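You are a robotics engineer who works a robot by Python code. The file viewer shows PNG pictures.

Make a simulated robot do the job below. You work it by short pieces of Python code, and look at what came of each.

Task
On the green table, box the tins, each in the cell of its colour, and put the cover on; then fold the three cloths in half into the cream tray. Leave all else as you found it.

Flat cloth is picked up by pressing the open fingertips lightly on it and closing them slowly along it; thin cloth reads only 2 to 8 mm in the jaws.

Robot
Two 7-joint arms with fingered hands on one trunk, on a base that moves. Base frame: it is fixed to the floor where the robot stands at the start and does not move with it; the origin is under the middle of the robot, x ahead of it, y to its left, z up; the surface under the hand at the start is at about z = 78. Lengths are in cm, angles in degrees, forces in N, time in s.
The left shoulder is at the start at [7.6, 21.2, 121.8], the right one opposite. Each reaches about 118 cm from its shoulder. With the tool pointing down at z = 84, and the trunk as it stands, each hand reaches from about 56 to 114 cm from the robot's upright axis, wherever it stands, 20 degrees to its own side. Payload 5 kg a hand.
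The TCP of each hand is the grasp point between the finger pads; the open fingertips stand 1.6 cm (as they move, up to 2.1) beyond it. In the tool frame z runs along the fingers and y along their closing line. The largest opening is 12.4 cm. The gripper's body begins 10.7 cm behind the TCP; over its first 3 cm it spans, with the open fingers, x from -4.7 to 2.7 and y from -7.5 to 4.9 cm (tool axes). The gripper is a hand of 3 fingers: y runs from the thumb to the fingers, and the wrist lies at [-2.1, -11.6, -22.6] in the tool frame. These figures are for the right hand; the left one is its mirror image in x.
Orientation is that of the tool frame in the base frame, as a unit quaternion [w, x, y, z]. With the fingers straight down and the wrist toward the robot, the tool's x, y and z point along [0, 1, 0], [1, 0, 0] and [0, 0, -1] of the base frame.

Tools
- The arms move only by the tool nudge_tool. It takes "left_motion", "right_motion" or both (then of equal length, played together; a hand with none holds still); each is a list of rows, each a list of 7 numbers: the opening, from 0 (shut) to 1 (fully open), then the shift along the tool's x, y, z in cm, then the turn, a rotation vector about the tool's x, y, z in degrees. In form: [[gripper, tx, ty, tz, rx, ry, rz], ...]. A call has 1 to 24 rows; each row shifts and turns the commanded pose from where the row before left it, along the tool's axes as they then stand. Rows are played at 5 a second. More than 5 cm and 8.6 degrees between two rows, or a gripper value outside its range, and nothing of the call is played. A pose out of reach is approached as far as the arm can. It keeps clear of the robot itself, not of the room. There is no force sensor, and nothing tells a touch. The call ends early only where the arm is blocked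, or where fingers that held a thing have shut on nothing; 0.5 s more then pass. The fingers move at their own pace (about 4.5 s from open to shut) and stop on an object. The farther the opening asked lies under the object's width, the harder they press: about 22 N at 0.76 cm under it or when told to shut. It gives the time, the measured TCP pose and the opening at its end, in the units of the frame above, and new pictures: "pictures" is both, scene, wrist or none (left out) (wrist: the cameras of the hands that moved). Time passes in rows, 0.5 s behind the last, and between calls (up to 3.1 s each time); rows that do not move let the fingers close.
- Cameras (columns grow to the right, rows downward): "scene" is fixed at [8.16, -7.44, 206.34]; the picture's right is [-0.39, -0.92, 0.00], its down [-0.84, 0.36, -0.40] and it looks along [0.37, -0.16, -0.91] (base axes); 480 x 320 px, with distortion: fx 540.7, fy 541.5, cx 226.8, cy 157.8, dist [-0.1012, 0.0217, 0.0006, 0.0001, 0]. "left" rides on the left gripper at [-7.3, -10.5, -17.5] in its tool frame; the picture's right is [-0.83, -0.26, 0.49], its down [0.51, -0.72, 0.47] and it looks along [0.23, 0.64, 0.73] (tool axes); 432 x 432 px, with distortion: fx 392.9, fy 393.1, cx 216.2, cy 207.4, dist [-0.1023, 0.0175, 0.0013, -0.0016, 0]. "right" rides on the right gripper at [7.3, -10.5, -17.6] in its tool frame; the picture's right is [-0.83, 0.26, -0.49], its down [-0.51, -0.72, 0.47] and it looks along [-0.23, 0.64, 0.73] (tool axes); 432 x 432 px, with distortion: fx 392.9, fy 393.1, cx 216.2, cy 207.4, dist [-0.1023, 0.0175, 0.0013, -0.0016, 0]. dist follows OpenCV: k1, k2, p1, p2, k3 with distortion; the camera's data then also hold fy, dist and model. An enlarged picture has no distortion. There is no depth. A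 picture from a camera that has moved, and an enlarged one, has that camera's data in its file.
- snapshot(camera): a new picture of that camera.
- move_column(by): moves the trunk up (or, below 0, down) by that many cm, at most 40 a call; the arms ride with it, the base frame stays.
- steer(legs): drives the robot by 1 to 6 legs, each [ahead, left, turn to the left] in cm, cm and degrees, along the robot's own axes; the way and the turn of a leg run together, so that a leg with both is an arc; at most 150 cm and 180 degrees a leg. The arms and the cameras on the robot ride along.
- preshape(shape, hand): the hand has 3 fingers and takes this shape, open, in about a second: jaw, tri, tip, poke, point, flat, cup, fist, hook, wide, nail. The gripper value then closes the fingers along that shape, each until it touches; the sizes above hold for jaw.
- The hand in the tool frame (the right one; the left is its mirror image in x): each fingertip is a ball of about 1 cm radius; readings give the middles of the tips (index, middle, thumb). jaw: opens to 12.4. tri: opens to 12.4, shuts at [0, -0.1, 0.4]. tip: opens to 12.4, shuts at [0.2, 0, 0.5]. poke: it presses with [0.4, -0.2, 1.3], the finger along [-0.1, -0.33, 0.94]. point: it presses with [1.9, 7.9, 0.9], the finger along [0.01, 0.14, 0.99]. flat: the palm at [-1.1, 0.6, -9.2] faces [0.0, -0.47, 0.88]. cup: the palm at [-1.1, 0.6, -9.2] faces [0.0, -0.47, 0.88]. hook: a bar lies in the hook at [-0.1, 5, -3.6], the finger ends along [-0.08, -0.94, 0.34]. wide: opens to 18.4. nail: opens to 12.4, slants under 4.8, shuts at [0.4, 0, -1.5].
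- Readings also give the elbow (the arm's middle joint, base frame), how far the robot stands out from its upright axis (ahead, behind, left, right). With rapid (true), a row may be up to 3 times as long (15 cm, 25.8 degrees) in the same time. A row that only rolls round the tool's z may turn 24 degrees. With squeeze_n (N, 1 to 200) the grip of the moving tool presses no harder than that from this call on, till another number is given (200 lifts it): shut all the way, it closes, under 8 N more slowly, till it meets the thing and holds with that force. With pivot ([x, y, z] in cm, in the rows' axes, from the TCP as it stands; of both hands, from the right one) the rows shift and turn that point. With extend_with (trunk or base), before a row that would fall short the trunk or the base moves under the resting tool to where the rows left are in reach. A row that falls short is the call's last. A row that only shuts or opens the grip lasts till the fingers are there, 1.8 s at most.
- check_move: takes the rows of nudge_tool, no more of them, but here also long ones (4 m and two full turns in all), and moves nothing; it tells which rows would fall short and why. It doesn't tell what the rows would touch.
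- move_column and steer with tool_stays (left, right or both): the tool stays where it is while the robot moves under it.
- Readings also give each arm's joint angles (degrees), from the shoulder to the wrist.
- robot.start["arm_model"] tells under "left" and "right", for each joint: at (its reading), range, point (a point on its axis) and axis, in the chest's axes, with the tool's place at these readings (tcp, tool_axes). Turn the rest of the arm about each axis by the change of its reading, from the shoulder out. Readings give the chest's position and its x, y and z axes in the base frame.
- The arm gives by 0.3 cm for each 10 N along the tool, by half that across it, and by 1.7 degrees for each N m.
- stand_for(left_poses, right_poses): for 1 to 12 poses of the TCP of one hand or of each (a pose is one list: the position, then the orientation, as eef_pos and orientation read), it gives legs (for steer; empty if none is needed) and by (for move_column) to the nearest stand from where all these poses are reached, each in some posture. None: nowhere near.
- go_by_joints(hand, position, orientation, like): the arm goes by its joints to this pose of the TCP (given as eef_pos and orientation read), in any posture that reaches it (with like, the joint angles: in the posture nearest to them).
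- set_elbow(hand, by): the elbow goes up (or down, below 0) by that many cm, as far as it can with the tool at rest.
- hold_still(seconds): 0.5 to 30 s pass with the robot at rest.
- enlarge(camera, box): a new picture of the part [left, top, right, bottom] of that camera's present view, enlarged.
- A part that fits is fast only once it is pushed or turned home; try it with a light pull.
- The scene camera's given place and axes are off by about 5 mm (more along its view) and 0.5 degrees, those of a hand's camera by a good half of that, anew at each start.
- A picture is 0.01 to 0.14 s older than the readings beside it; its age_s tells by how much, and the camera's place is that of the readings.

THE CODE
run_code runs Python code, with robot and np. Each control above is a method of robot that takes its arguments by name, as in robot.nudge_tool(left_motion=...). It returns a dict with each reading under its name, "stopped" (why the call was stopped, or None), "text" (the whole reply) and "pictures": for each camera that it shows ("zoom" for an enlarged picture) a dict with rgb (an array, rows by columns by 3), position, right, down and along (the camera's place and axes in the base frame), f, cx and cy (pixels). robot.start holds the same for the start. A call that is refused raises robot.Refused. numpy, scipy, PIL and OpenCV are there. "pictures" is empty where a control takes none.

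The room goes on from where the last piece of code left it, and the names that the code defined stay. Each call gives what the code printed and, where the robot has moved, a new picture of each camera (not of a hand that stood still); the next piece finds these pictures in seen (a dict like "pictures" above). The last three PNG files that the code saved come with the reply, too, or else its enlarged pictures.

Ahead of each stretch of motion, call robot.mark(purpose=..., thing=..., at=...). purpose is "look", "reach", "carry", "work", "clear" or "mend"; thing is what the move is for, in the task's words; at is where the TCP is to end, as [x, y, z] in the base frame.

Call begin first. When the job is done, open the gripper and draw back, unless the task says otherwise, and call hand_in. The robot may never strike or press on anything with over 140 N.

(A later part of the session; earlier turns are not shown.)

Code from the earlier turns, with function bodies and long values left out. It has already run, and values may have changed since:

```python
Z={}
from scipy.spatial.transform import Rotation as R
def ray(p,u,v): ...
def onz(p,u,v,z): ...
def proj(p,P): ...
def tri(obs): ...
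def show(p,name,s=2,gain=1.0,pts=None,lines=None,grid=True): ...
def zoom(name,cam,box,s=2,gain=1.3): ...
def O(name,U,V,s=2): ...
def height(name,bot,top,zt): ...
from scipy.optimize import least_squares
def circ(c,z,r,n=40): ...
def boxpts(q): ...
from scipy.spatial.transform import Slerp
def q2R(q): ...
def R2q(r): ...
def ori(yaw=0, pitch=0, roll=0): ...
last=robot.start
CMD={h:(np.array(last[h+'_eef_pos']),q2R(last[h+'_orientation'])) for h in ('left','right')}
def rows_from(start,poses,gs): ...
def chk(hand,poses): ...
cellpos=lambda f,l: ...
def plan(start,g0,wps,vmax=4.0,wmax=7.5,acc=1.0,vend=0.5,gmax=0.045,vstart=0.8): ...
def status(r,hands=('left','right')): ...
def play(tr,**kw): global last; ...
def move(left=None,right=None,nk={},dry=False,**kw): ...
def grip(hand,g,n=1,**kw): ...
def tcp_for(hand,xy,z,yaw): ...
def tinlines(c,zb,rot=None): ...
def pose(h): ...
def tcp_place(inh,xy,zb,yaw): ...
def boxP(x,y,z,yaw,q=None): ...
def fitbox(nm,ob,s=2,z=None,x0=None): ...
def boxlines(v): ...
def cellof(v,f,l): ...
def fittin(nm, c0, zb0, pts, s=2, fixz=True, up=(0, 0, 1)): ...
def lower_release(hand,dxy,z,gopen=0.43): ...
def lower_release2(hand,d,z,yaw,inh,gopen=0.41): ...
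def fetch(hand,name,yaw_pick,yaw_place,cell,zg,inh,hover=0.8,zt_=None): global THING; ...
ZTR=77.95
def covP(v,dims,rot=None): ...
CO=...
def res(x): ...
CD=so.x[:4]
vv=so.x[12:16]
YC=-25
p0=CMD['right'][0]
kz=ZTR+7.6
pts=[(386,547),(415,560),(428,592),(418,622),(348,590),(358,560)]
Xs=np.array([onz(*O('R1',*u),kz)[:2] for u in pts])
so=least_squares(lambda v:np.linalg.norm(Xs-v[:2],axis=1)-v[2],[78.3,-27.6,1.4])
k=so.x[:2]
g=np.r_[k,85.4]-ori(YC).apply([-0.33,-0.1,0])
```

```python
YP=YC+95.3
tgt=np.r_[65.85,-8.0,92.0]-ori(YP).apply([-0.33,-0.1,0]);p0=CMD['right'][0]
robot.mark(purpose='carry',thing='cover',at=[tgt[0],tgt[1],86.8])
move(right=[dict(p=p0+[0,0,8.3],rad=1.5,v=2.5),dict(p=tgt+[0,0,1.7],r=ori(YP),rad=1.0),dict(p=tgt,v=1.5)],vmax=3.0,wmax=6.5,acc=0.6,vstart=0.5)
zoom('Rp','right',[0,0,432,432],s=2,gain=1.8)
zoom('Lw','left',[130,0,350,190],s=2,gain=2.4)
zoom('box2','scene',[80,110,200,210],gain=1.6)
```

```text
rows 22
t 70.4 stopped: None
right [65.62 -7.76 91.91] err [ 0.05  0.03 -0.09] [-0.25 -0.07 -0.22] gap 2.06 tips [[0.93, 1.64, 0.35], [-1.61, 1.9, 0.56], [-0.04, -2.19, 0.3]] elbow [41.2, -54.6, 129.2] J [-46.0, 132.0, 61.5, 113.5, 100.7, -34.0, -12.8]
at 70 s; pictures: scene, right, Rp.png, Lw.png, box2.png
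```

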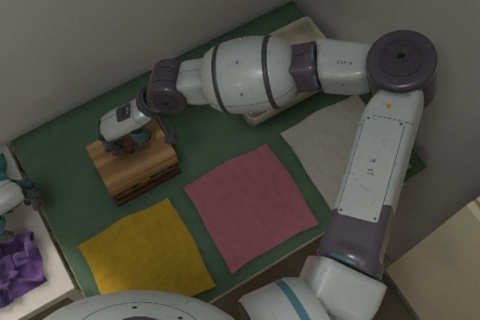

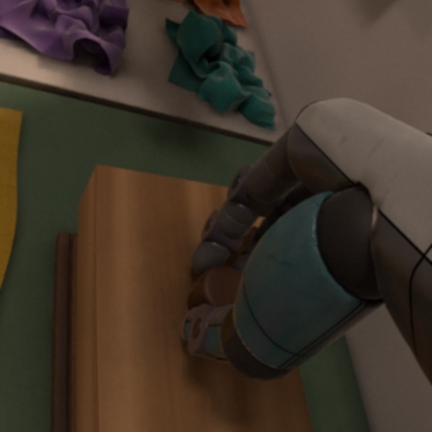

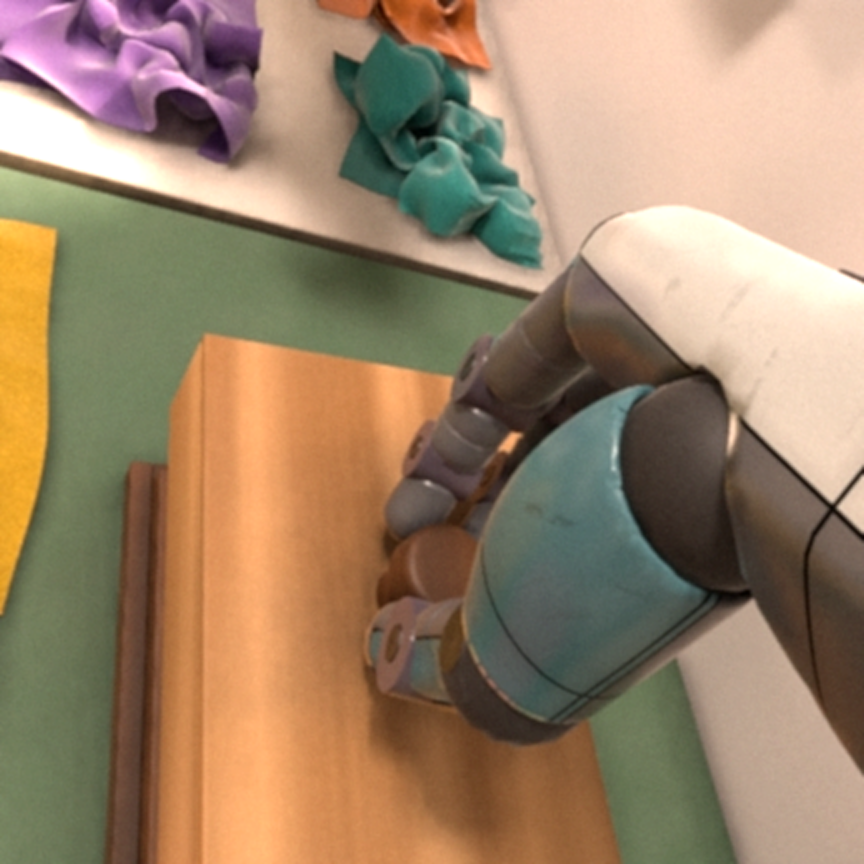

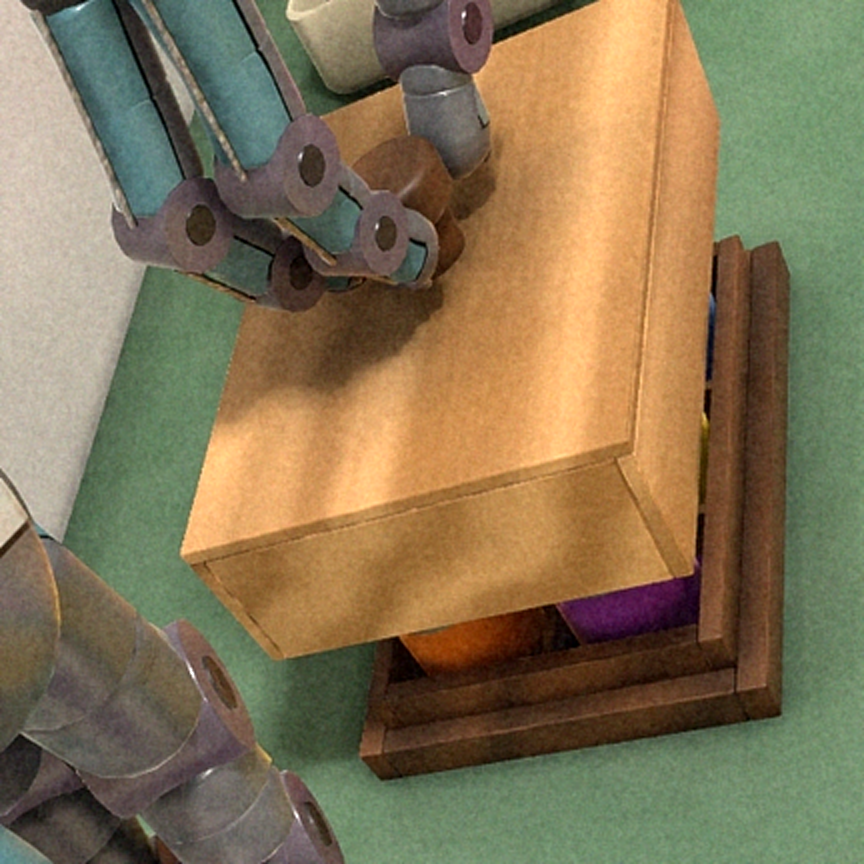

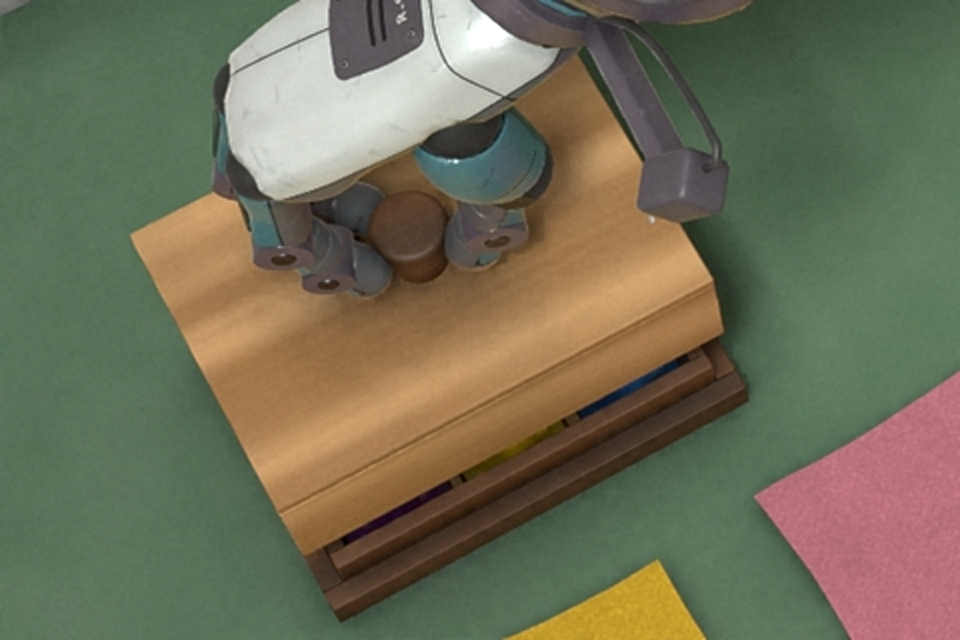

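```python
def covrel(obsets,x0):
    def res(x):
        r=[]
        for nm,vb,ob,w in obsets:
            Pp=covP(x,CD);Rz=R.from_euler('z',vb[3],degrees=True)
            for k,u in ob.items(): r+=list(w*(proj(Z[nm],Rz.apply(Pp[k])+vb[:3])[0]-O(nm,*u)[1:]))
        return r
    so=least_squares(res,x0);print('rel',so.x,np.std(so.fun).round(2));return so.x
vl=fitbox('Lw',dict(l_fl=(360,755),b_fl=(381,780),b_nl=(781,714),l_nr=(777,240),r_nr=(736,236),r_nl=(722,640),i_nl=(698,625),i_fl=(387,684)))
vs=np.array([66.42,-7.25,78,8.16])
oL=('Lw',vl,dict(fl=(631,441),fr=(180,553),flb=(693,574),frb=(278,659),nlb=(719,124)),1)
oS=('box2',vs,dict(fl=(277,511),fr=(130,234),nl=(712,279),flb=(302,556),nlb=(723,333),k=(407,225)),1.5)
x0=[0,0,6.6,90,0,0]
covrel([oL],x0);covrel([oS],x0);xr=covrel([oL,oS],x0)
print(onz(*O('Rp',203,334),ZTR+6.55+4.9),onz(*O('Rp',203,860),ZTR+6.55+4.9),onz(*O('Rp',130,462),ZTR+1.4),onz(*O('Rp',106,860),ZTR))
```

```text
box [65.91 -7.76 78.37  7.52] res 0.8
rel [ 0.15  0.17  6.71 89.82 -0.09 -1.31] 0.84
rel [-0.21  0.2   7.55 89.6  -0.01 -0.02] 0.54
rel [ 0.19  0.16  6.72 89.75 -0.05 -0.73] 1.42
[58.52 -0.1  89.4 ] [ 60.42 -14.87  89.4 ] [58.11 -0.13 79.35] [ 60.08 -14.61  77.95]
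at 70 s; pictures: none, as the robot has not moved
```

```python
p=CMD['right'][0]+np.r_[R.from_euler('z',7.6,degrees=True).apply([-0.1,-0.18,0])[:2],0]
rr=R.from_rotvec([0,0.5,0.25],degrees=True)*CMD['right'][1]
move(right=[dict(p=p-[0,0,0.8],r=rr,rad=.3),dict(p=[p[0],p[1],88.6])],vmax=1.2,vend=0.4,vstart=0.4)
zoom('Lw','left',[130,0,350,190],s=2,gain=2.4)
zoom('box2','scene',[80,110,200,210],gain=1.6)
```

```text
rows 4
t 71.6 stopped: None
right [65.55 -8.02 88.52] err [ 0.05 -0.03 -0.08] [-0.02  0.08 -0.  ] gap 2.06 tips [[0.93, 1.64, 0.35], [-1.61, 1.9, 0.56], [-0.04, -2.19, 0.3]] elbow [41.7, -54.49, 127.19] J [-49.5, 132.3, 61.2, 112.2, 99.7, -32.4, -14.5]
at 72 s; pictures: scene, right, Lw.png, box2.png
```

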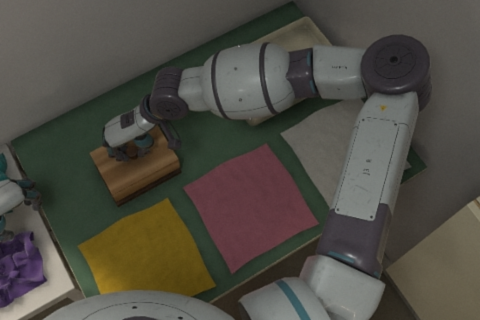

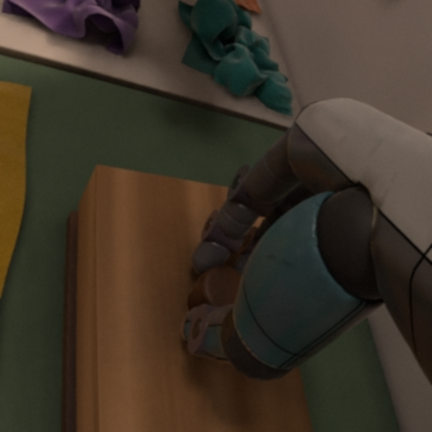

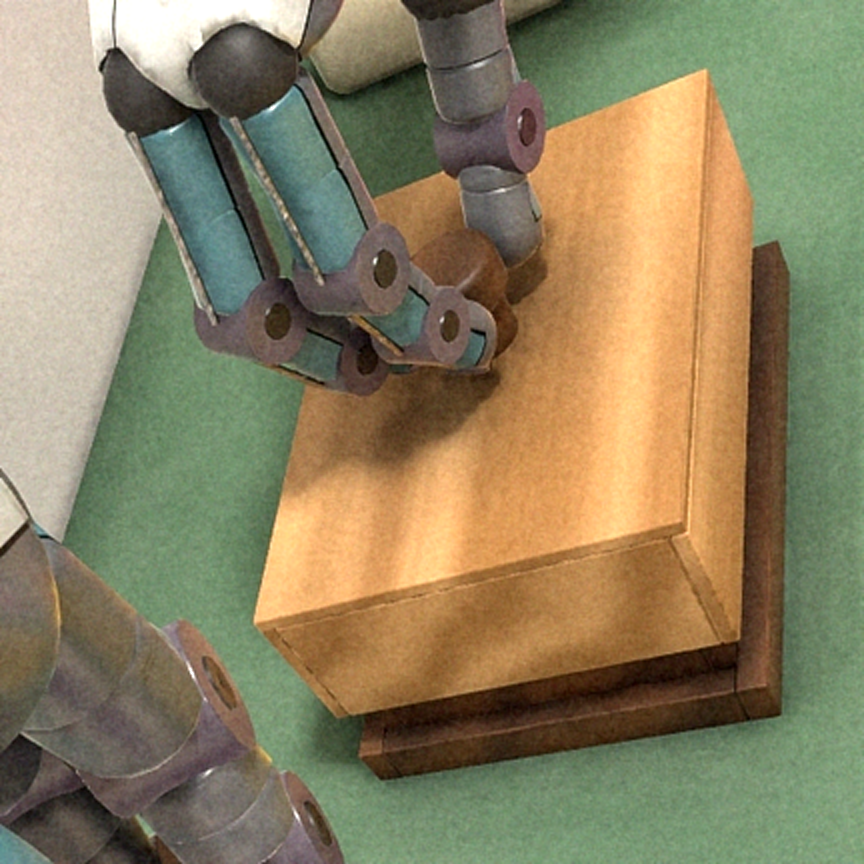

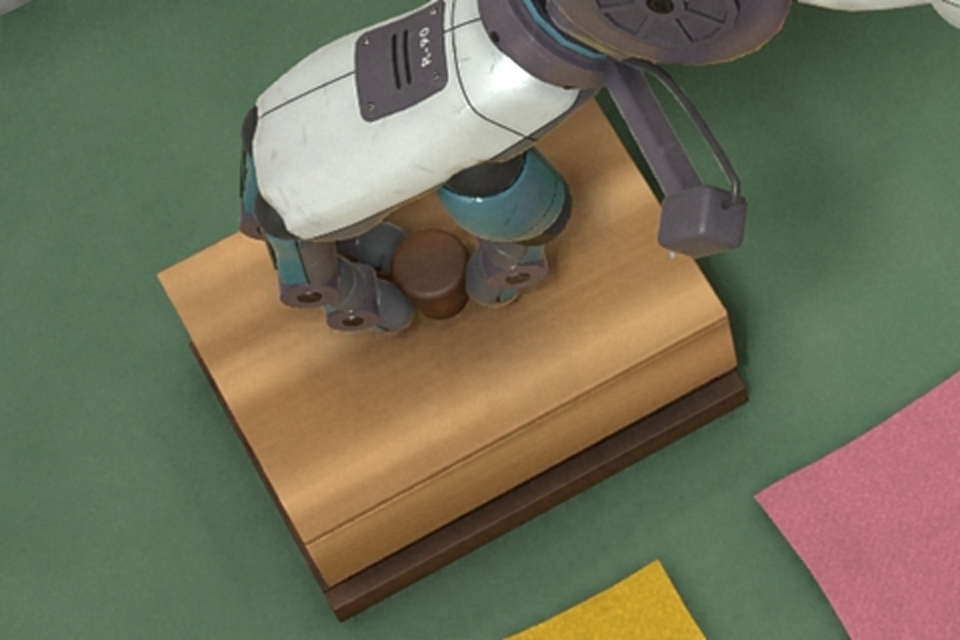

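```python
oL=('Lw',vl,dict(fl=(685,522),fr=(254,624),flb=(739,640),frb=(336,718),nlb=(753,203),nl=(707,69)),1)
oS=('box2',vs,dict(fl=(303,543),fr=(157,273),nl=(727,315),flb=(327,587),nlb=(737,366),k=(429,262)),1.5)
x0=[0,0,3.2,90,0,0]
covrel([oL],x0);xr=covrel([oL,oS],x0)
d=-R.from_euler('z',7.6,degrees=True).apply([xr[0],xr[1],0])
if np.abs(d).max()<0.3:
    p=CMD['right'][0]+d
    move(right=[dict(p=p-[0,0,0.25],rad=.1),dict(p=[p[0],p[1],86.7])],vmax=0.6,vend=0.3,vstart=0.3)
    zoom('Lw','left',[130,0,350,190],s=2,gain=2.4)
    zoom('box2','scene',[80,110,200,210],gain=1.6)
```

```text
rel [-0.06  0.14  3.52 90.38 -0.04 -0.78] 0.41
rel [ 0.01 -0.03  3.37 90.05  0.02 -0.24] 1.26
rows 4
t 72.8 stopped: None
right [65.45 -7.94 86.78] err [-0.03  0.02  0.08] [ 0.08 -0.05 -0.  ] gap 2.06 tips [[0.93, 1.64, 0.35], [-1.61, 1.9, 0.56], [-0.04, -2.19, 0.3]] elbow [42.12, -54.1, 126.59] J [-50.5, 132.8, 60.3, 111.8, 98.4, -30.9, -14.2]
at 73 s; pictures: scene, right, Lw.png, box2.png
```

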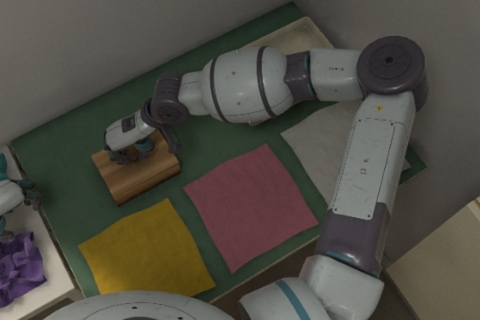

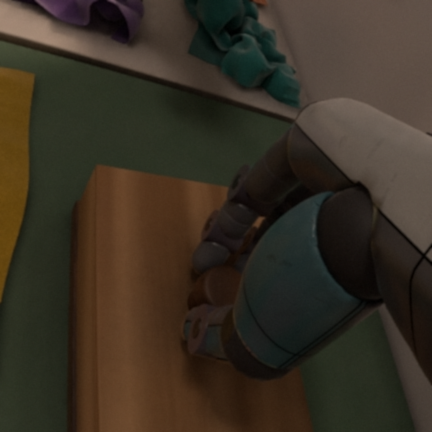

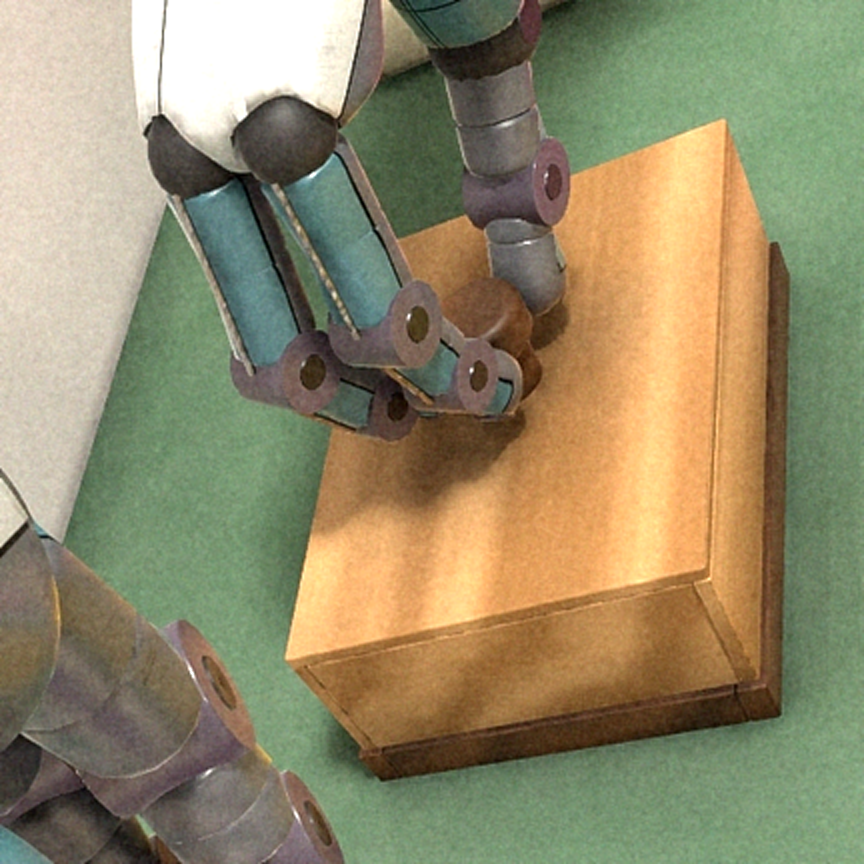

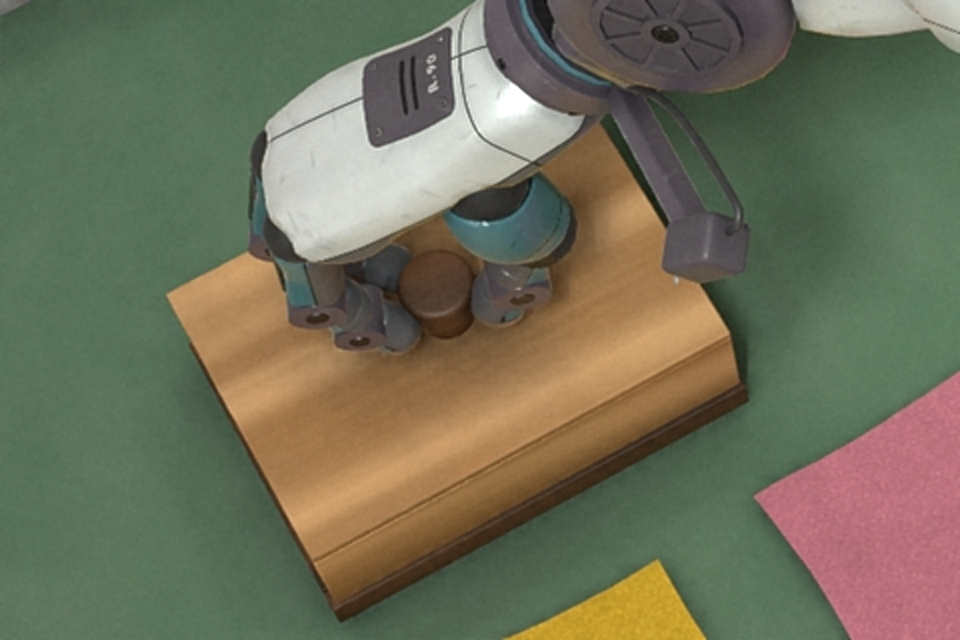

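```python
oL=('Lw',vl,dict(fl=(709,568),fr=(285,658),flb=(758,678),frb=(366,749),nlb=(769,243),nl=(724,118)),1)
oS=('box2',vs,dict(fl=(313,560),fr=(166,294),nl=(729,334),flb=(333,604),nlb=(738,383),k=(435,283)),1.5)
covrel([oL,oS],[0,0,1.5,90,0,0])
AM=robot.start['arm_model']
def fk(h,J,chest=None):
    m=AM[h];Rm=np.eye(3);t=np.zeros(3);pts=[];axs=[]
    for i in range(7):
        a=np.array(m['axis'][i]);a=a/np.linalg.norm(a);p=np.array(m['point'][i])
        pts.append(Rm@p+t);axs.append(Rm@a)
        Ri=R.from_rotvec(a*np.radians(J[i]-m['at'][i])).as_matrix()
        t=Rm@(p-Ri@p)+t;Rm=Rm@Ri
    tcp=Rm@np.array(m['tcp'])+t;Rt=Rm@np.array(m['tool_axes']).T
    cp,cR=chest if chest else (np.array(last['chest position']),np.array(last['chest axes']).T)
    return np.array(pts)@cR.T+cp,np.array(axs)@cR.T,cR@tcp+cp,cR@Rt
for h in ('left','right'):
    pts,axs,tcp,Rt=fk(h,last[h+'_joint angles']);print(h,tcp,last[h+'_eef_pos'],pts[3],last[h+'_elbow']);print(pts)
def jac(h,J,chest=None):
    pts,axs,tcp,Rt=fk(h,J,chest)
    return np.vstack([np.cross(axs,tcp-pts).T,axs.T*20]),tcp,Rt,pts
def track(h,J,path,chest=None,W=None):
    J=np.array(J,float);out=[];lo,hi=np.array(AM[h]['range']).T
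    for p,r in path:
        for it in range(6):
            A,tcp,Rt,pts=jac(h,J,chest)
            e=np.r_[p-tcp,20*(r*R.from_matrix(Rt).inv()).as_rotvec()]
            if np.linalg.norm(e)<0.02:break
            Wi=np.ones(7) if W is None else np.array(W,float)
            dq=Wi*(A.T@np.linalg.solve((A*Wi)@A.T+0.05*np.eye(6),e));J=np.clip(J+np.degrees(dq),lo+1,hi-1)
        out.append((J.copy(),pts,np.linalg.norm(e)))
    return out
def lin(a,b,n=30):
    sl=Slerp([0,1],R.concatenate([a[1],b[1]]));return [(np.array(a[0])+(np.array(b[0])-np.array(a[0]))*t,sl(t)) for t in np.linspace(0,1,n+1)[1:]]
A_=lambda p,y:(np.array(p,float),ori(y))
tests=[('left',[87.6,48.5,-55.1,131.0,44.9,-97.3,65.5],A_([63.84,13.76,98.61],0),A_([57.39,13.19,87.96],4),[76.5,50.3,-61.5,137.5,30.8,-96.4,74.9]),
('left',[87.4,24.6,-72.2,105.7,43.6,-68.8,33.5],A_([68.63,-12.65,83.16],-42.5),A_([57,20,96],-55),[85.8,70.2,-57.7,130.0,81.3,-60.5,1.5]),
('right',[26.2,111.9,-5.9,133.1,66.6,-44.8,60.5],A_([57.44,-39.44,101.36],0),A_([82.86,-14,88.27],45),[-44.0,141.8,49.8,91.4,104.9,-24.2,-0.7]),
('right',[-51.2,142.0,55.7,110.5,69.5,-25.9,26.9],A_([67.51,-2.22,83.04],57.5),A_([78.36,-27.2,88.57],-25),[-48.3,130.3,59.5,107.2,52.3,-66.6,95.9])]
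for h,J,a,b,Je in tests:
    o=track(h,J,lin(a,b));print(h,o[-1][0],Je,o[-1][1][3],fk(h,Je)[0][3])
th=np.radians(7.3);Ut=np.array([np.cos(th),np.sin(th)]);Wt=np.array([-np.sin(th),np.cos(th)])
uw=lambda X:np.array([X[:2]@Ut,X[:2]@Wt])
print('floor line',[uw(onz(*O('rr',*u),0)) for u in [(482,322),(530,385),(580,452)]])
print('table',uw(np.array([37.73,-76.71])),uw(np.array([99.54,-68.18])),uw(np.array([28.1,-11.16])))
print(last['text'])
```

```text
rel [-0.06  0.04  1.72 90.16 -0.07 -0.25] 1.34
left [56.97 19.93 95.98] [56.95, 20.01, 95.96] [ 24.71  65.16 113.41] [24.72, 65.19, 113.38]
[[  7.59  12.77 121.88]
 [  7.59  21.15 121.88]
 [ 11.69  34.66 119.32]
 [ 24.71  65.16 113.41]
 [ 35.47  55.41 114.73]
 [ 51.98  30.62 118.52]
 [ 53.9   27.91 114.14]]
right [65.49 -7.99 86.84] [65.45, -7.94, 86.78] [ 42.11 -54.18 126.64] [42.12, -54.1, 126.59]
[[  7.6  -12.82 121.88]
 [  7.6  -21.19 121.88]
 [ 17.17 -31.73 123.7 ]
 [ 42.11 -54.18 126.64]
 [ 51.22 -44.24 121.08]
 [ 63.81 -19.61 109.41]
 [ 64.88 -16.49 105.01]]
left [ 76.91  50.41 -62.07 137.34  31.08 -96.23  75.03] [76.5, 50.3, -61.5, 137.5, 30.8, -96.4, 74.9] [ 33.25  56.   101.17] [ 33.17  55.94 100.98]
left [ 87.96  70.52 -59.97 129.81  82.02 -59.82   1.4 ] [85.8, 70.2, -57.7, 130.0, 81.3, -60.5, 1.5] [ 24.73  65.21 113.76] [ 24.63  65.13 113.13]
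right [-41.4  143.74  45.18  91.25 110.58 -21.28  -3.65] [-44.0, 141.8, 49.8, 91.4, 104.9, -24.2, -0.7] [ 46.16 -47.43 133.13] [ 45.81 -48.63 131.33]
right [-53.67 128.55  66.71 107.27  50.25 -69.76  93.22] [-48.3, 130.3, 59.5, 107.2, 52.3, -66.6, 95.9] [ 39.89 -56.56 124.76] [ 40.46 -55.68 127.58]
floor line [array([ 30.55, -81.86]), array([ 22.43, -82.23]), array([ 14.08, -82.52])]
table [ 27.68 -80.88] [ 90.07 -80.28] [ 26.45 -14.64]
t: 72.8
left_eef_pos: [56.95, 20.01, 95.96]
left_orientation: [-0.001, 0.953, 0.302, 0.002]
left_finger_gap: 6.12
left_shape: jaw
left_fingertips: [[-0.77, 3.96, 0.53], [1.59, 3.99, 0.46], [-0.01, -4.23, 0.53]]
left_joint angles: [86.8, 70.3, -58.7, 130.0, 81.5, -60.2, 1.6]
left_elbow: [24.72, 65.19, 113.38]
right_eef_pos: [65.45, -7.94, 86.78]
right_orientation: [-0.004, 0.169, 0.986, 0.0]
right_finger_gap: 2.06
right_shape: jaw
right_fingertips: [[0.93, 1.64, 0.35], [-1.61, 1.9, 0.56], [-0.04, -2.19, 0.3]]
right_joint angles: [-50.5, 132.8, 60.3, 111.8, 98.4, -30.9, -14.2]
right_elbow: [42.12, -54.1, 126.59]
right joints allow a turn about the tool's z of: [0.0, -80.0]
trunk travel left (down, up): [-41.3, 15.1]
robot x, y, heading: [-0.08, -0.31, 0.1]
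stands out: [70.0, 27.0, 74.0, 63.0]
chest position: [5.84, -0.02, 122.84]
chest axes: [[0.8769, 0.0, -0.4807], [-0.0001, 1.0, 0.0], [0.4807, 0.0, 0.8769]]
at 73 s; pictures: none, as the robot has not moved
```

```python
TH=7.3
xy=lambda u,w:Ut*u+Wt*w
def P3(u,w,z): return np.r_[xy(u,w),z]
CH0=(np.array(last['chest position'])-[-0.08,-0.31,0],np.array(last['chest axes']).T)
def chest_at(u,w,hd):
    Rz=R.from_euler('z',TH+hd,degrees=True).as_matrix();return (Rz@CH0[0]+P3(u,w,0),Rz@CH0[1])
def ik_all(h,pose_,chest,n=24,seed=0):
    rng=np.random.default_rng(seed);lo,hi=np.array(AM[h]['range']).T;sols=[]
    for i in range(n):
        J=np.array([rng.uniform(20,110),rng.uniform(0,70),rng.uniform(-90,10),100,rng.uniform(-30,60),-80,rng.uniform(30,100)])
        o=track(h,J,[pose_]*6,chest)[-1]
        if o[2]<0.1: sols.append(o)
    return sols
def clear(pts):
    # clearance to the right wall and to the table top of upper arm, forearm and wrist
    S,E,Wr=pts[1],pts[3],pts[5];cw=9e9;ct=9e9
    for X,r in [(S+(E-S)*t,7) for t in(.3,.6,.8)]+[(E,9)]+[(E+(Wr-E)*t,r) for t,r in((.25,7),(.5,7.5),(.65,7.5),(.85,5.5),(1,5.5))]:
        u,w=uw(X);cw=min(cw,w+83.5-r);ct=min(ct,np.hypot(max(26-u,0),max(X[2]-78,0))-r)
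    return cw,ct
CL=dict(yellow=(41.1,-6.4),pink=(41.5,-36.0),grey=(41.8,-65.5))
def hand_pose(h,u,w,z,yaw=0,lean=0,half=10):
    s=1 if h=='left' else -1
    return (P3(u,w+s*half,z),ori(TH+yaw,0,lean))
print(ori(0,0,8).apply([-2.1,-11.6,-22.6]))
def cycle(h,name,yaw,lean):
    u,w=CL[name];hp=lambda *a:hand_pose(h,*a,yaw=yaw,lean=lean)
    return [hp(u,w,86),hp(u,w,79.5),hp(u,w,99),hp(56,-62.5,99),hp(70,-62.5,89),hp(77,-62.5,82),hp(74,-62.5,92)]
def simulate(h,J,keys,chest,n=6):
    path=[];[path.extend(lin(a,b,n)) for a,b in zip(keys[:-1],keys[1:])]
    o=track(h,J,path,chest);lo,hi=np.array(AM[h]['range']).T
    Js=np.array([x[0] for x in o]);c=np.array([clear(x[1]) for x in o])
    return dict(err=max(x[2] for x in o),lim=np.minimum(Js-lo,hi-Js).min(0),wall=c[:,0].min(),table=c[:,1].min(),o=o)
import time
t0=time.time()
for st in [(-14,-22,-15),(-13,-18,-22),(-16,-26,-8)]:
    ch=chest_at(*st);print('stand',st)
    for h in ('left','right'):
        keys=sum([cycle(h,n,-5,-5) for n in ('pink','grey','yellow')],[])
        sols=sorted(ik_all(h,keys[0],ch,n=10),key=lambda s:s[0][1])
        for s in sols[::3]:
            r=simulate(h,s[0],keys,ch,4);print(' ',h,s[0].round(),'elb',uw(s[1][3]).round(),s[1][3][2].round(),'err %.1f wall %.1f table %.1f'%(r['err'],r['wall'],r['table']),r['lim'].round())
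print(time.time()-t0)
```

```text
[-11.6   -5.22  22.09]
stand (-14, -22, -15)
  left [  34.    4.  -17.  140.   -8. -109.   24.] elb [ 7. -4.] 75.0 err 9.1 wall 27.6 table -2.8 [ 82.   1.  98.   1. 119.   1. 109.]
  left [  48.   30.  -35.  140.   11. -108.   58.] elb [21. 14.] 83.0 err 5.2 wall 27.6 table -2.8 [ 75.  28.  76.   1. 109.   1.  81.]
  left [  69.   46.  -59.  140.   24. -100.   82.] elb [31. 22.] 96.0 err 4.7 wall 27.6 table 5.1 [ 73.  30.  72.   1. 107.   1.  82.]
  left [-45. 139.  49. 140.  36. -74. 125.] elb [42. 16.] 130.0 err 29.5 wall 42.6 table 18.3 [  1.   1.  57.   1. 104.  13.  44.]
  right [  43.   10.  -21.  132.    3. -106.   13.] elb [  1. -55.] 77.0 err 6.4 wall 0.2 table 1.1 [ 89.   1.  91.   9. 128.   1. 134.]
  right [  56.   31.  -38.  132.   18. -102.   39.] elb [  3. -72.] 85.0 err 9.0 wall -11.6 table 1.4 [ 81.  21.  79.   9. 112.   1. 112.]
  right [ 82.  46. -69. 132.  31. -90.  63.] elb [  8. -83.] 101.0 err 2.5 wall -17.1 table 5.7 [ 70.  29.  63.   9. 103.   1.  88.]
  right [-42. 142.  48. 132.  39. -63. 101.] elb [ 18. -80.] 133.0 err 30.2 wall -17.3 table 18.7 [ 1.  1. 56.  9. 80.  8. 61.]
stand (-13, -18, -22)
  left [  33.    3.  -15.  142.  -12. -110.   27.] elb [ 9. -2.] 74.0 err 7.7 wall 27.6 table -3.6 [ 81.   1.  95.   1. 119.   1. 102.]
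  left [  46.   31.  -33.  142.    9. -111.   62.] elb [25. 15.] 83.0 err 11.1 wall 27.6 table -4.1 [ 72.  25.  74.   1. 113.   1.  71.]
  left [  66.   47.  -56.  142.   22. -105.   86.] elb [35. 21.] 95.0 err 11.0 wall 27.6 table 6.7 [ 71.  26.  71.   1. 112.   1.  71.]
  left [-43. 138.  46. 142.  37. -78. 131.] elb [47. 13.] 131.0 err 25.2 wall 39.2 table 18.0 [  1.   1.  57.   1. 102.  12.  37.]
  right [  46.   10.  -23.  129.    6. -105.   10.] elb [ -1. -53.] 77.0 err 6.1 wall 2.6 table 2.6 [ 84.   1.  89.  12. 128.   1. 138.]
  right [ 58.  29. -41. 129.  21. -99.  35.] elb [  0. -69.] 86.0 err 8.1 wall -6.0 table 2.6 [ 79.  18.  78.  12. 114.   1. 119.]
  right [ 85.  44. -72. 129.  33. -86.  59.] elb [  4. -80.] 102.0 err 1.6 wall -12.9 table 7.9 [ 69.  27.  59.  12. 101.   1.  93.]
  right [-43. 145.  50. 129.  39. -59.  96.] elb [ 13. -79.] 133.0 err 31.8 wall -13.6 table 18.7 [ 1.  1. 56. 12. 78.  9. 65.]
stand (-16, -26, -8)
  left [  38.    4.  -18.  136.   -3. -107.   22.] elb [ 5. -5.] 75.0 err 8.3 wall 27.6 table -1.1 [ 83.   1. 103.   4. 122.   1. 119.]
  left [  50.   29.  -36.  136.   15. -104.   53.] elb [16. 13.] 83.0 err 36.9 wall 27.6 table -0.6 [  1.   1.  60.   4. 102.   1.  63.]
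  left [ 73.  45. -62. 136.  27. -95.  77.] elb [25. 22.] 97.0 err 0.0 wall 27.6 table 6.2 [ 72.  25.  69.   4. 102.   1.  86.]
  left [-42. 142.  47. 136.  36. -67. 121.] elb [36. 16.] 132.0 err 36.9 wall 45.6 table 18.3 [  1.   1.  57.   4. 102.  16.  48.]
  right [  42.   10.  -18.  133.   -1. -108.   15.] elb [  2. -57.] 77.0 err 7.7 wall -1.1 table 0.7 [ 90.   1.  95.   8. 129.   1. 133.]
  right [  54.   32.  -36.  133.   16. -104.   43.] elb [  6. -74.] 85.0 err 8.7 wall -16.9 table 0.8 [ 81.  24.  80.   8. 111.   1. 104.]
  right [ 79.  48. -66. 133.  29. -94.  67.] elb [ 11. -85.] 101.0 err 3.0 wall -20.9 table 4.6 [ 70.  31.  68.   8. 104.   1.  85.]
  right [-39. 142.  44. 133.  39. -65. 107.] elb [ 22. -80.] 134.0 err 28.3 wall -20.3 table 18.7 [ 1.  1. 56.  8. 77.  7. 60.]
1.7112650871276855
at 73 s; pictures: none, as the robot has not moved
```

```python
def chest_at(u,w,hd,up=0):
    Rz=R.from_euler('z',TH+hd,degrees=True).as_matrix()
    if up==0: cp,cR=CH0
    else: cp,cR=np.array([-2.0,0,137.5]),R.from_euler('y',5,degrees=True).as_matrix()
    return (Rz@cp+P3(u,w,0),Rz@cR)
def circle_sols(h,pose_,ch,J2s):
    out=[]
    for J0 in J2s:
        o=track(h,J0,[pose_]*5,ch)[-1]
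        if o[2]<0.1: out.append(o)
    return out
SEEDS=[[45,10,-21,120,3,-95,20],[50,20,-30,120,10,-95,30],[56,31,-38,120,18,-95,39],[68,40,-55,120,25,-90,55],[82,46,-69,120,31,-85,63],[90,70,-60,120,45,-80,65]]
def cycle(h,name,yaw,lean,pitch=20):
    u,w=CL[name];s=1 if h=='left' else -1
    hp=lambda u,w,z,pt:(P3(u,w+s*10,z),ori(TH+yaw,pt,lean))
    return [hp(u,w,86,0),hp(u,w,79.5,0),hp(u+2,w,99,pitch),hp(56,-62.5,99,pitch),hp(70,-62.5,89,pitch),hp(77,-62.5,82,pitch),hp(74,-62.5,92,pitch)]
def evalstand(st,names,up,yawR=-8,yawL=-12,lean=5):
    ch=chest_at(*st,up);best={}
    for h,yaw in (('left',yawL),('right',yawR)):
        keys=sum([cycle(h,n,yaw,lean) for n in names],[]);b=None
        for s in circle_sols(h,keys[0],ch,SEEDS):
            r=simulate(h,s[0],keys,ch,2)
            sc=min(r['wall'],r['table']-2,(r['lim'].min()-3)/2,8)-10*(r['err']>0.2)*(1+r['err'])
            if b is None or sc>b[0]: b=(sc,s[0].round(),round(r['wall'],1),round(r['table'],1),r['lim'].round())
        best[h]=b or (-99,)
    return min(best['left'][0],best['right'][0]),best
print(ori(0,0,-8).apply([-2.1,-11.6,-22.6]))
t0=time.time();RES=[]
for up in (0,1):
  for u in (-4,-10,-16):
    for w in (-8,-16,-24,-32):
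      for hd in (0,-15,-30):
        if time.time()-t0>100: break
        sc,b=evalstand((u,w,hd),['pink','grey'],up,lean=-5);RES.append((sc,up,u,w,hd,b))
RES.sort(key=lambda x:-x[0]);print(time.time()-t0,len(RES))
for up in (0,1):
  for x in [x for x in RES if x[1]==up][:5]: print(x)
```

```text
[-11.6    1.07  22.67]
16.384896516799927 72
(np.float64(2.703668940938357), 0, -16, -8, -15, {'left': (np.float64(2.703668940938357), array([ 81.,  31., -70., 127.,  26., -99.,  82.]), np.float64(28.9), np.float64(7.3), array([ 71.,  19.,  71.,   8., 141.,  10.,  89.])), 'right': (np.float64(2.7634460110684103), array([  45.,   21.,   -9.,  126.,   16., -100.,   11.]), np.float64(4.0), np.float64(9.1), array([ 92.,  41., 131.,   9., 123.,  19., 155.]))})
(np.float64(-0.8113549315418851), 0, -16, -16, -15, {'left': (np.float64(-0.8113549315418851), array([ 83.,  43., -72., 134.,  29., -93.,  84.]), np.float64(28.9), np.float64(8.8), array([ 71.,  29.,  68.,   1., 138.,  11.,  86.])), 'right': (np.float64(1.4790982878207615), array([  45.,   16.,  -17.,  129.,    8., -104.,   15.]), np.float64(4.0), np.float64(7.1), array([ 96.,  38., 129.,   6., 129.,  15., 156.]))})
(np.float64(-1.0), 0, -10, -8, -15, {'left': (np.float64(-0.3670667059383206), array([  84.,   30.,  -77.,  133.,   26., -103.,   91.]), np.float64(28.9), np.float64(8.9), array([ 69.,  18.,  64.,   3., 141.,   2.,  81.])), 'right': (np.float64(-1.0), array([  38.,   23.,   -6.,  134.,   18., -102.,   12.]), np.float64(4.0), np.float64(5.1), array([ 98.,  44., 124.,   1., 119.,  18., 158.]))})
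(np.float64(-16.60641610543678), 0, -16, -8, -30, {'left': (np.float64(-16.60641610543678), array([  63.,   42.,  -49.,  135.,   21., -105.,   78.]), np.float64(28.9), np.float64(2.6), array([ 81.,  32.,  84.,   1., 146.,   4.,  93.])), 'right': (np.float64(3.95186222391186), array([ 58.,  20., -32., 118.,  20., -96.,  18.]), np.float64(4.0), np.float64(12.0), array([ 78.,  27., 113.,  16., 122.,  23., 152.]))})
(np.float64(-27.090067599318715), 0, -16, -32, 0, {'left': (np.float64(-14.768704759633597), array([ 79.,  47., -67., 134.,  34., -82.,  67.]), np.float64(28.9), np.float64(5.2), array([ 76.,  29.,  69.,   1., 134.,  14.,  96.])), 'right': (np.float64(-27.090067599318715), array([  41.,   13.,  -20.,  136.,   -6., -112.,   25.]), np.float64(-5.1), np.float64(2.5), array([ 90.,  37., 123.,   1., 138.,   5., 145.]))})
(np.float64(3.8180288942847085), 1, -4, -8, -15, {'left': (np.float64(4.859584757939507), array([ 58.,  30., -92., 120.,  15., -87.,  97.]), np.float64(28.9), np.float64(15.5), array([ 99.,  13.,  53.,  13., 146.,  16.,  74.])), 'right': (np.float64(3.8180288942847085), array([  5.,  27., -11., 121.,  14., -78.,  14.]), np.float64(4.0), np.float64(15.8), array([ 68.,  45., 125.,  11., 118.,  41., 151.]))})
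(np.float64(3.4126766422278507), 1, -10, -16, -15, {'left': (np.float64(4.244061615418886), array([ 15.,  21., -37., 121.,   1., -86.,  47.]), np.float64(28.9), np.float64(9.7), array([ 79.,  14.,  94.,  11., 138.,  30., 112.])), 'right': (np.float64(3.4126766422278507), array([ 13.,  20., -20., 117.,   6., -82.,  18.]), np.float64(3.4), np.float64(15.8), array([ 76.,  38., 123.,  15., 128.,  37., 151.]))})
(np.float64(1.4533488547241689), 1, -4, -16, -15, {'left': (np.float64(1.4533488547241689), array([  4.,  12., -31., 127.,  -9., -86.,  37.]), np.float64(28.9), np.float64(9.2), array([ 67.,   8.,  97.,   6., 127.,  30., 120.])), 'right': (np.float64(2.3372176251679235), array([  6.,  23., -19., 124.,   6., -82.,  19.]), np.float64(3.2), np.float64(15.3), array([ 67.,  43., 125.,   8., 127.,  37., 151.]))})
(np.float64(-1.0630824163410892), 1, -10, -24, -15, {'left': (np.float64(1.7622765100903166), array([ 54.,  51., -85., 126.,  16., -73.,  88.]), np.float64(28.9), np.float64(15.5), array([102.,  33.,  60.,   7., 147.,  21.,  81.])), 'right': (np.float64(-1.0630824163410892), array([ 13.,  15., -28., 118.,  -1., -85.,  23.]), np.float64(-1.1), np.float64(15.3), array([ 77.,  36., 119.,  14., 136.,  34., 147.]))})
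(np.float64(-3.988145757894273), 1, -4, -16, 0, {'left': (np.float64(1.9516593803204998), array([ 58.,  28., -93., 121.,  15., -81.,  87.]), np.float64(28.9), np.float64(15.5), array([101.,   7.,  51.,  12., 149.,  22.,  82.])), 'right': (np.float64(-3.988145757894273), array([ -7.,  29.,  -5., 131.,   7., -81.,  27.]), np.float64(-4.0), np.float64(15.0), array([ 33.,  50., 114.,   1., 124.,  38., 139.]))})
at 73 s; pictures: none, as the robot has not moved
```

```python
def cycle(h,name):
    u,w=CL[name];s=1 if h=='left' else -1
    ln=-8 if name=='grey' else -2
    hp=lambda u,w,z,pt,ln:(P3(u,w+s*10,z),ori(TH,pt,ln))
    k=[hp(u,w,86,0,ln),hp(u,w,79.5,0,ln)]
    k+=[hp(u+2,w-(5 if name=='yellow' else 0),92,5,ln)]
    if name=='yellow': k+=[hp(48,-35,96,12,-2)]
    return k+[hp(54,-62.5,96,12,-5),hp(66,-62.5,91,12,-5),hp(74.5,-62.5,82,12,-5),hp(73,-62.5,90,12,-5)]
def evalstand(st,names,up=0):
    ch=chest_at(*st,up);best={}
    for h in ('left','right'):
        keys=sum([cycle(h,n) for n in names],[]);b=None
        for s in circle_sols(h,keys[0],ch,SEEDS):
            r=simulate(h,s[0],keys,ch,2)
            sc=min(r['wall'],r['table']-2,(r['lim'].min()-3)/2,8)-10*(r['err']>0.2)*(1+r['err'])
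            if b is None or sc>b[0]: b=(round(float(sc),1),s[0].round().tolist(),round(float(r['wall']),1),round(float(r['table']),1),r['lim'].round().tolist())
        best[h]=b or (-99,)
    return min(best['left'][0],best['right'][0]),best
t0=time.time();RES=[]
for u in (-15,-18,-21,-24):
    for w in (-6,-10,-14,-18):
      for hd in (-8,-14,-20):
        sc,b=evalstand((u,w,hd),['pink','grey','yellow']);RES.append((sc,u,w,hd,b))
RES.sort(key=lambda x:-x[0]);print(time.time()-t0,len(RES))
for x in RES[:8]: print(x)
```

```text
19.655723333358765 48
(3.0, -24, -14, -14, {'left': (3.0, [87.0, 35.0, -72.0, 121.0, 29.0, -99.0, 87.0], 27.8, 10.7, [67.0, 15.0, 70.0, 9.0, 127.0, 13.0, 80.0]), 'right': (3.5, [52.0, 16.0, -14.0, 117.0, 19.0, -97.0, 8.0], 3.5, 9.5, [80.0, 23.0, 103.0, 25.0, 128.0, 11.0, 141.0])})
(2.9, -24, -18, -8, {'left': (4.3, [87.0, 33.0, -73.0, 121.0, 30.0, -97.0, 83.0], 27.8, 10.2, [67.0, 12.0, 68.0, 12.0, 125.0, 16.0, 82.0]), 'right': (2.9, [48.0, 18.0, -11.0, 121.0, 16.0, -99.0, 11.0], 3.1, 8.8, [88.0, 23.0, 107.0, 21.0, 129.0, 9.0, 141.0])})
(2.9, -24, -18, -14, {'left': (2.9, [86.0, 41.0, -71.0, 124.0, 30.0, -97.0, 86.0], 27.8, 10.0, [68.0, 22.0, 70.0, 9.0, 126.0, 15.0, 80.0]), 'right': (3.4, [52.0, 14.0, -17.0, 118.0, 15.0, -98.0, 10.0], 3.4, 9.4, [84.0, 18.0, 102.0, 25.0, 132.0, 11.0, 142.0])})
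(2.1, -21, -14, -8, {'left': (2.4, [88.0, 28.0, -75.0, 121.0, 28.0, -101.0, 87.0], 27.8, 10.5, [67.0, 9.0, 67.0, 8.0, 128.0, 11.0, 80.0]), 'right': (2.1, [45.0, 21.0, -6.0, 124.0, 21.0, -99.0, 10.0], 3.5, 8.4, [91.0, 27.0, 108.0, 17.0, 125.0, 7.0, 141.0])})
(1.8, -21, -18, -8, {'left': (2.3, [82.0, 32.0, -69.0, 124.0, 26.0, -102.0, 82.0], 27.8, 7.4, [71.0, 15.0, 71.0, 8.0, 127.0, 11.0, 84.0]), 'right': (1.8, [45.0, 18.0, -10.0, 125.0, 17.0, -100.0, 12.0], 3.0, 8.1, [93.0, 23.0, 106.0, 17.0, 128.0, 7.0, 141.0])})
(1.6, -24, -18, -20, {'left': (1.6, [84.0, 48.0, -70.0, 127.0, 31.0, -97.0, 89.0], 27.8, 10.0, [70.0, 32.0, 72.0, 6.0, 126.0, 14.0, 78.0]), 'right': (3.5, [55.0, 10.0, -23.0, 114.0, 14.0, -97.0, 9.0], 3.5, 9.9, [78.0, 16.0, 97.0, 28.0, 132.0, 12.0, 141.0])})
(1.4, -21, -10, -14, {'left': (1.4, [82.0, 29.0, -69.0, 121.0, 25.0, -106.0, 86.0], 27.8, 7.8, [69.0, 11.0, 72.0, 6.0, 130.0, 7.0, 82.0]), 'right': (3.4, [49.0, 20.0, -10.0, 120.0, 23.0, -97.0, 6.0], 3.5, 9.2, [83.0, 28.0, 105.0, 20.0, 124.0, 10.0, 142.0])})
(1.0, -21, -14, -14, {'left': (1.0, [81.0, 34.0, -68.0, 124.0, 26.0, -104.0, 85.0], 27.8, 8.0, [70.0, 19.0, 73.0, 5.0, 129.0, 8.0, 82.0]), 'right': (2.9, [49.0, 17.0, -13.0, 121.0, 19.0, -98.0, 9.0], 3.5, 8.9, [86.0, 23.0, 104.0, 20.0, 128.0, 9.0, 143.0])})
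at 73 s; pictures: none, as the robot has not moved
```

```python
zoom('rr2','scene',[340,180,480,320],s=2,gain=1.8)
zoom('Lall','left',[0,0,432,432],s=2,gain=2.0)
```

```text
at 73 s; pictures: rr2.png, Lall.png
```

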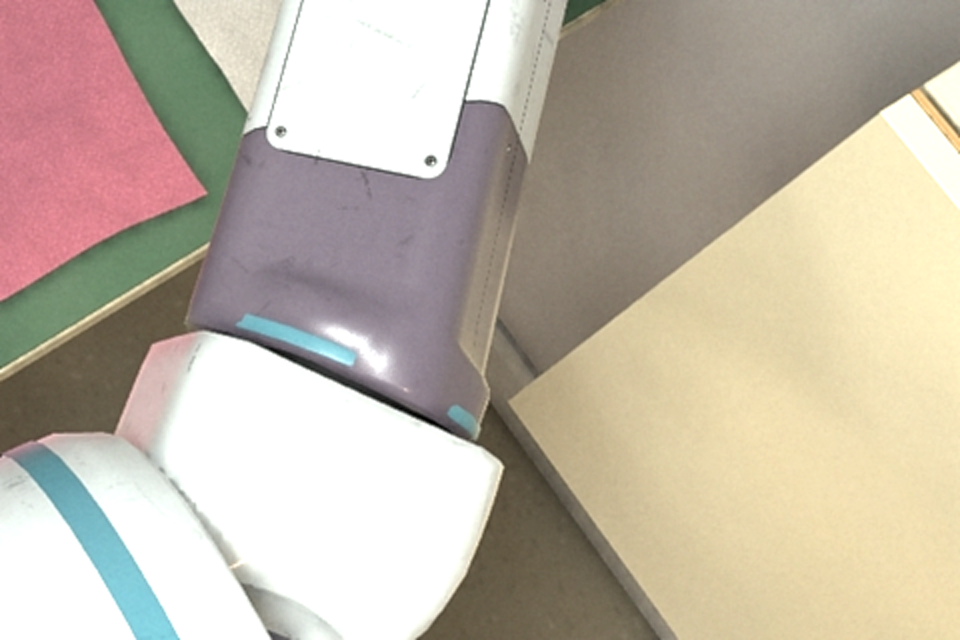

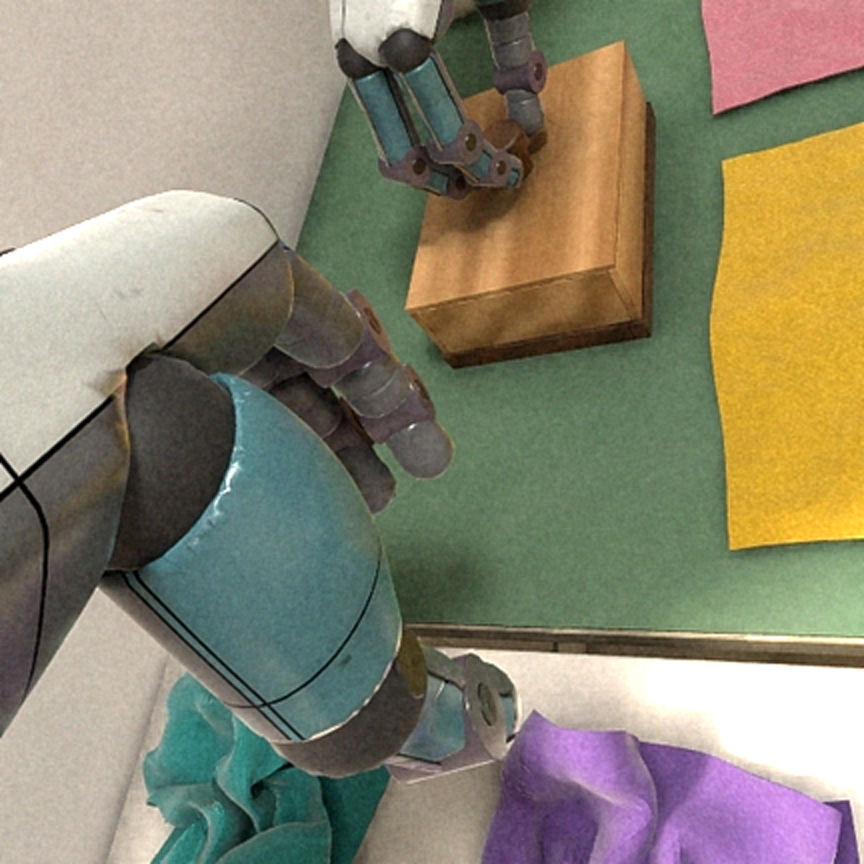

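```python
def clear(pts):
    S,E,Wr=pts[1],pts[3],pts[5];cw=9e9;ct=9e9
    for X,r in [(S+(E-S)*t,7) for t in(.3,.6,.8)]+[(E,9)]+[(E+(Wr-E)*t,r) for t,r in((.25,7),(.5,7.5),(.65,7.5),(.85,5.5),(1,5.5))]:
        u,w=uw(X);cw=min(cw,w+(83.5 if u>20 else 81.5)-r);ct=min(ct,np.hypot(max(26-u,0),max(X[2]-78,0))-r)
    return cw,ct
ST=(-24,-15,-12);ch=chest_at(*ST);chnow=(np.array(last['chest position']),np.array(last['chest axes']).T)
def back(pose_,st=ST):   # pose at the new stand -> same arm posture at the present stand
    Rz=R.from_euler('z',TH+st[2],degrees=True);Rn=R.from_euler('z',0.1,degrees=True)
    return (Rn.apply(Rz.inv().apply(pose_[0]-P3(st[0],st[1],0)))+[-0.08,-0.31,0],Rn*Rz.inv()*pose_[1])
def swing(h,J,chest,n=60,dz=-1):
    # self-motion that lowers (or raises) the elbow
    J=np.array(J,float);_,tcp,Rt,pts=jac(h,J,chest);pose_=(tcp,R.from_matrix(Rt));out=[];prev=None
    for i in range(n):
        A,_,_,pts=jac(h,J,chest);nv=np.linalg.svd(A)[2][-1]
        if prev is None: nv=nv*np.sign((fk(h,J+nv,chest)[0][3][2]-pts[3][2])*dz)
        else: nv=nv*np.sign(nv@prev)
        prev=nv;o=track(h,J+nv*5,[pose_],chest)[-1];J=o[0];out.append(o)
        if o[2]>0.1:break
    return out
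PRE={h:(P3(42,-36+s*10.5,95),ori(TH,0,-2)) for h,s in (('left',1),('right',-1))}
for h in ('left','right'):
    b=back(PRE[h]);print(h,'pre pose now',b[0],uw(b[0]))
    keys=[CMD[h],(CMD[h][0]+[0,0,8 if h=='right' else 0],CMD[h][1]),b]
    r=simulate(h,last[h+'_joint angles'],keys,chnow,10);J=r['o'][-1][0];print(' arrive',J.round(),r['o'][-1][1][3],r['err'],r['wall'],r['table'],r['lim'].round())
    sw=[r['o'][-1]]+swing(h,J,chnow,50)
    for o in sw[::3]:
        keys=[PRE[h]]+sum([cycle(h,n) for n in ('pink','grey','yellow')],[])
        rr=simulate(h,o[0],keys,ch,2)
        print('  ',o[0].round(),'elb',uw(o[1][3]).round(),o[1][3][2].round(1),'now w/t',np.round(clear(o[1]),1),'then err %.1f wall %.1f table %.1f'%(rr['err'],rr['wall'],rr['table']),rr['lim'].round())
```

```text
left pre pose now [66.65  3.26 95.  ] [66.53 -5.24]
 arrive [  92.   34.  -66.  123.   37. -105.   83.] [ 45.4   45.01 104.5 ] 0.001624409588438919 74.70549497524439 17.495136810781744 [78. 57. 81. 12. 82. 10. 89.]
   [  92.   34.  -66.  123.   37. -105.   83.] elb [51. 39.] 104.5 now w/t [74.7 17.5] then err 0.0 wall 27.8 table 10.1 [ 67.  13.  70.  10. 127.  13.  82.]
   [  85.   30.  -58.  123.   31. -110.   77.] elb [49. 37.] 99.5 now w/t [74.7 12.5] then err 0.0 wall 27.8 table 6.8 [ 70.  12.  76.  10. 127.   9.  87.]
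   [  78.   26.  -50.  123.   25. -113.   69.] elb [47. 34.] 94.9 now w/t [74.7  7.9] then err 0.0 wall 27.8 table 3.7 [ 72.  12.  82.  10. 128.   6.  93.]
right pre pose now [ 71.06 -17.28  95.  ] [ 68.29 -26.16]
 arrive [-39. 129.  57. 120.  57. -53.  69.] [ 38.18 -56.69 132.22] 0.006806348512201376 13.293116657858718 26.574065820578213 [ 16.  14.  83.  24.  60.  62. 103.]
   [-39. 129.  57. 120.  57. -53.  69.] elb [ 31. -61.] 132.2 now w/t [13.4 34.1] then err 17.5 wall -9.7 table 18.6 [ 1.  1. 66. 24. 54. 36. 70.]
   [-47. 126.  68. 120.  56. -58.  65.] elb [ 30. -62.] 127.9 now w/t [12.2 34.1] then err 17.5 wall -9.7 table 18.4 [ 1.  1. 66. 24. 53. 36. 70.]
   [-56. 124.  78. 120.  55. -63.  62.] elb [ 30. -63.] 123.9 now w/t [11.6 34.1] then err 17.5 wall -10.2 table 18.6 [ 1.  1. 66. 24. 55. 36. 70.]
   [-65. 124.  89. 120.  54. -67.  58.] elb [ 29. -63.] 119.9 now w/t [11.3 32.9] then err 17.5 wall -10.2 table 18.6 [ 1.  1. 64. 24. 55. 36. 70.]
at 73 s; pictures: none, as the robot has not moved
```

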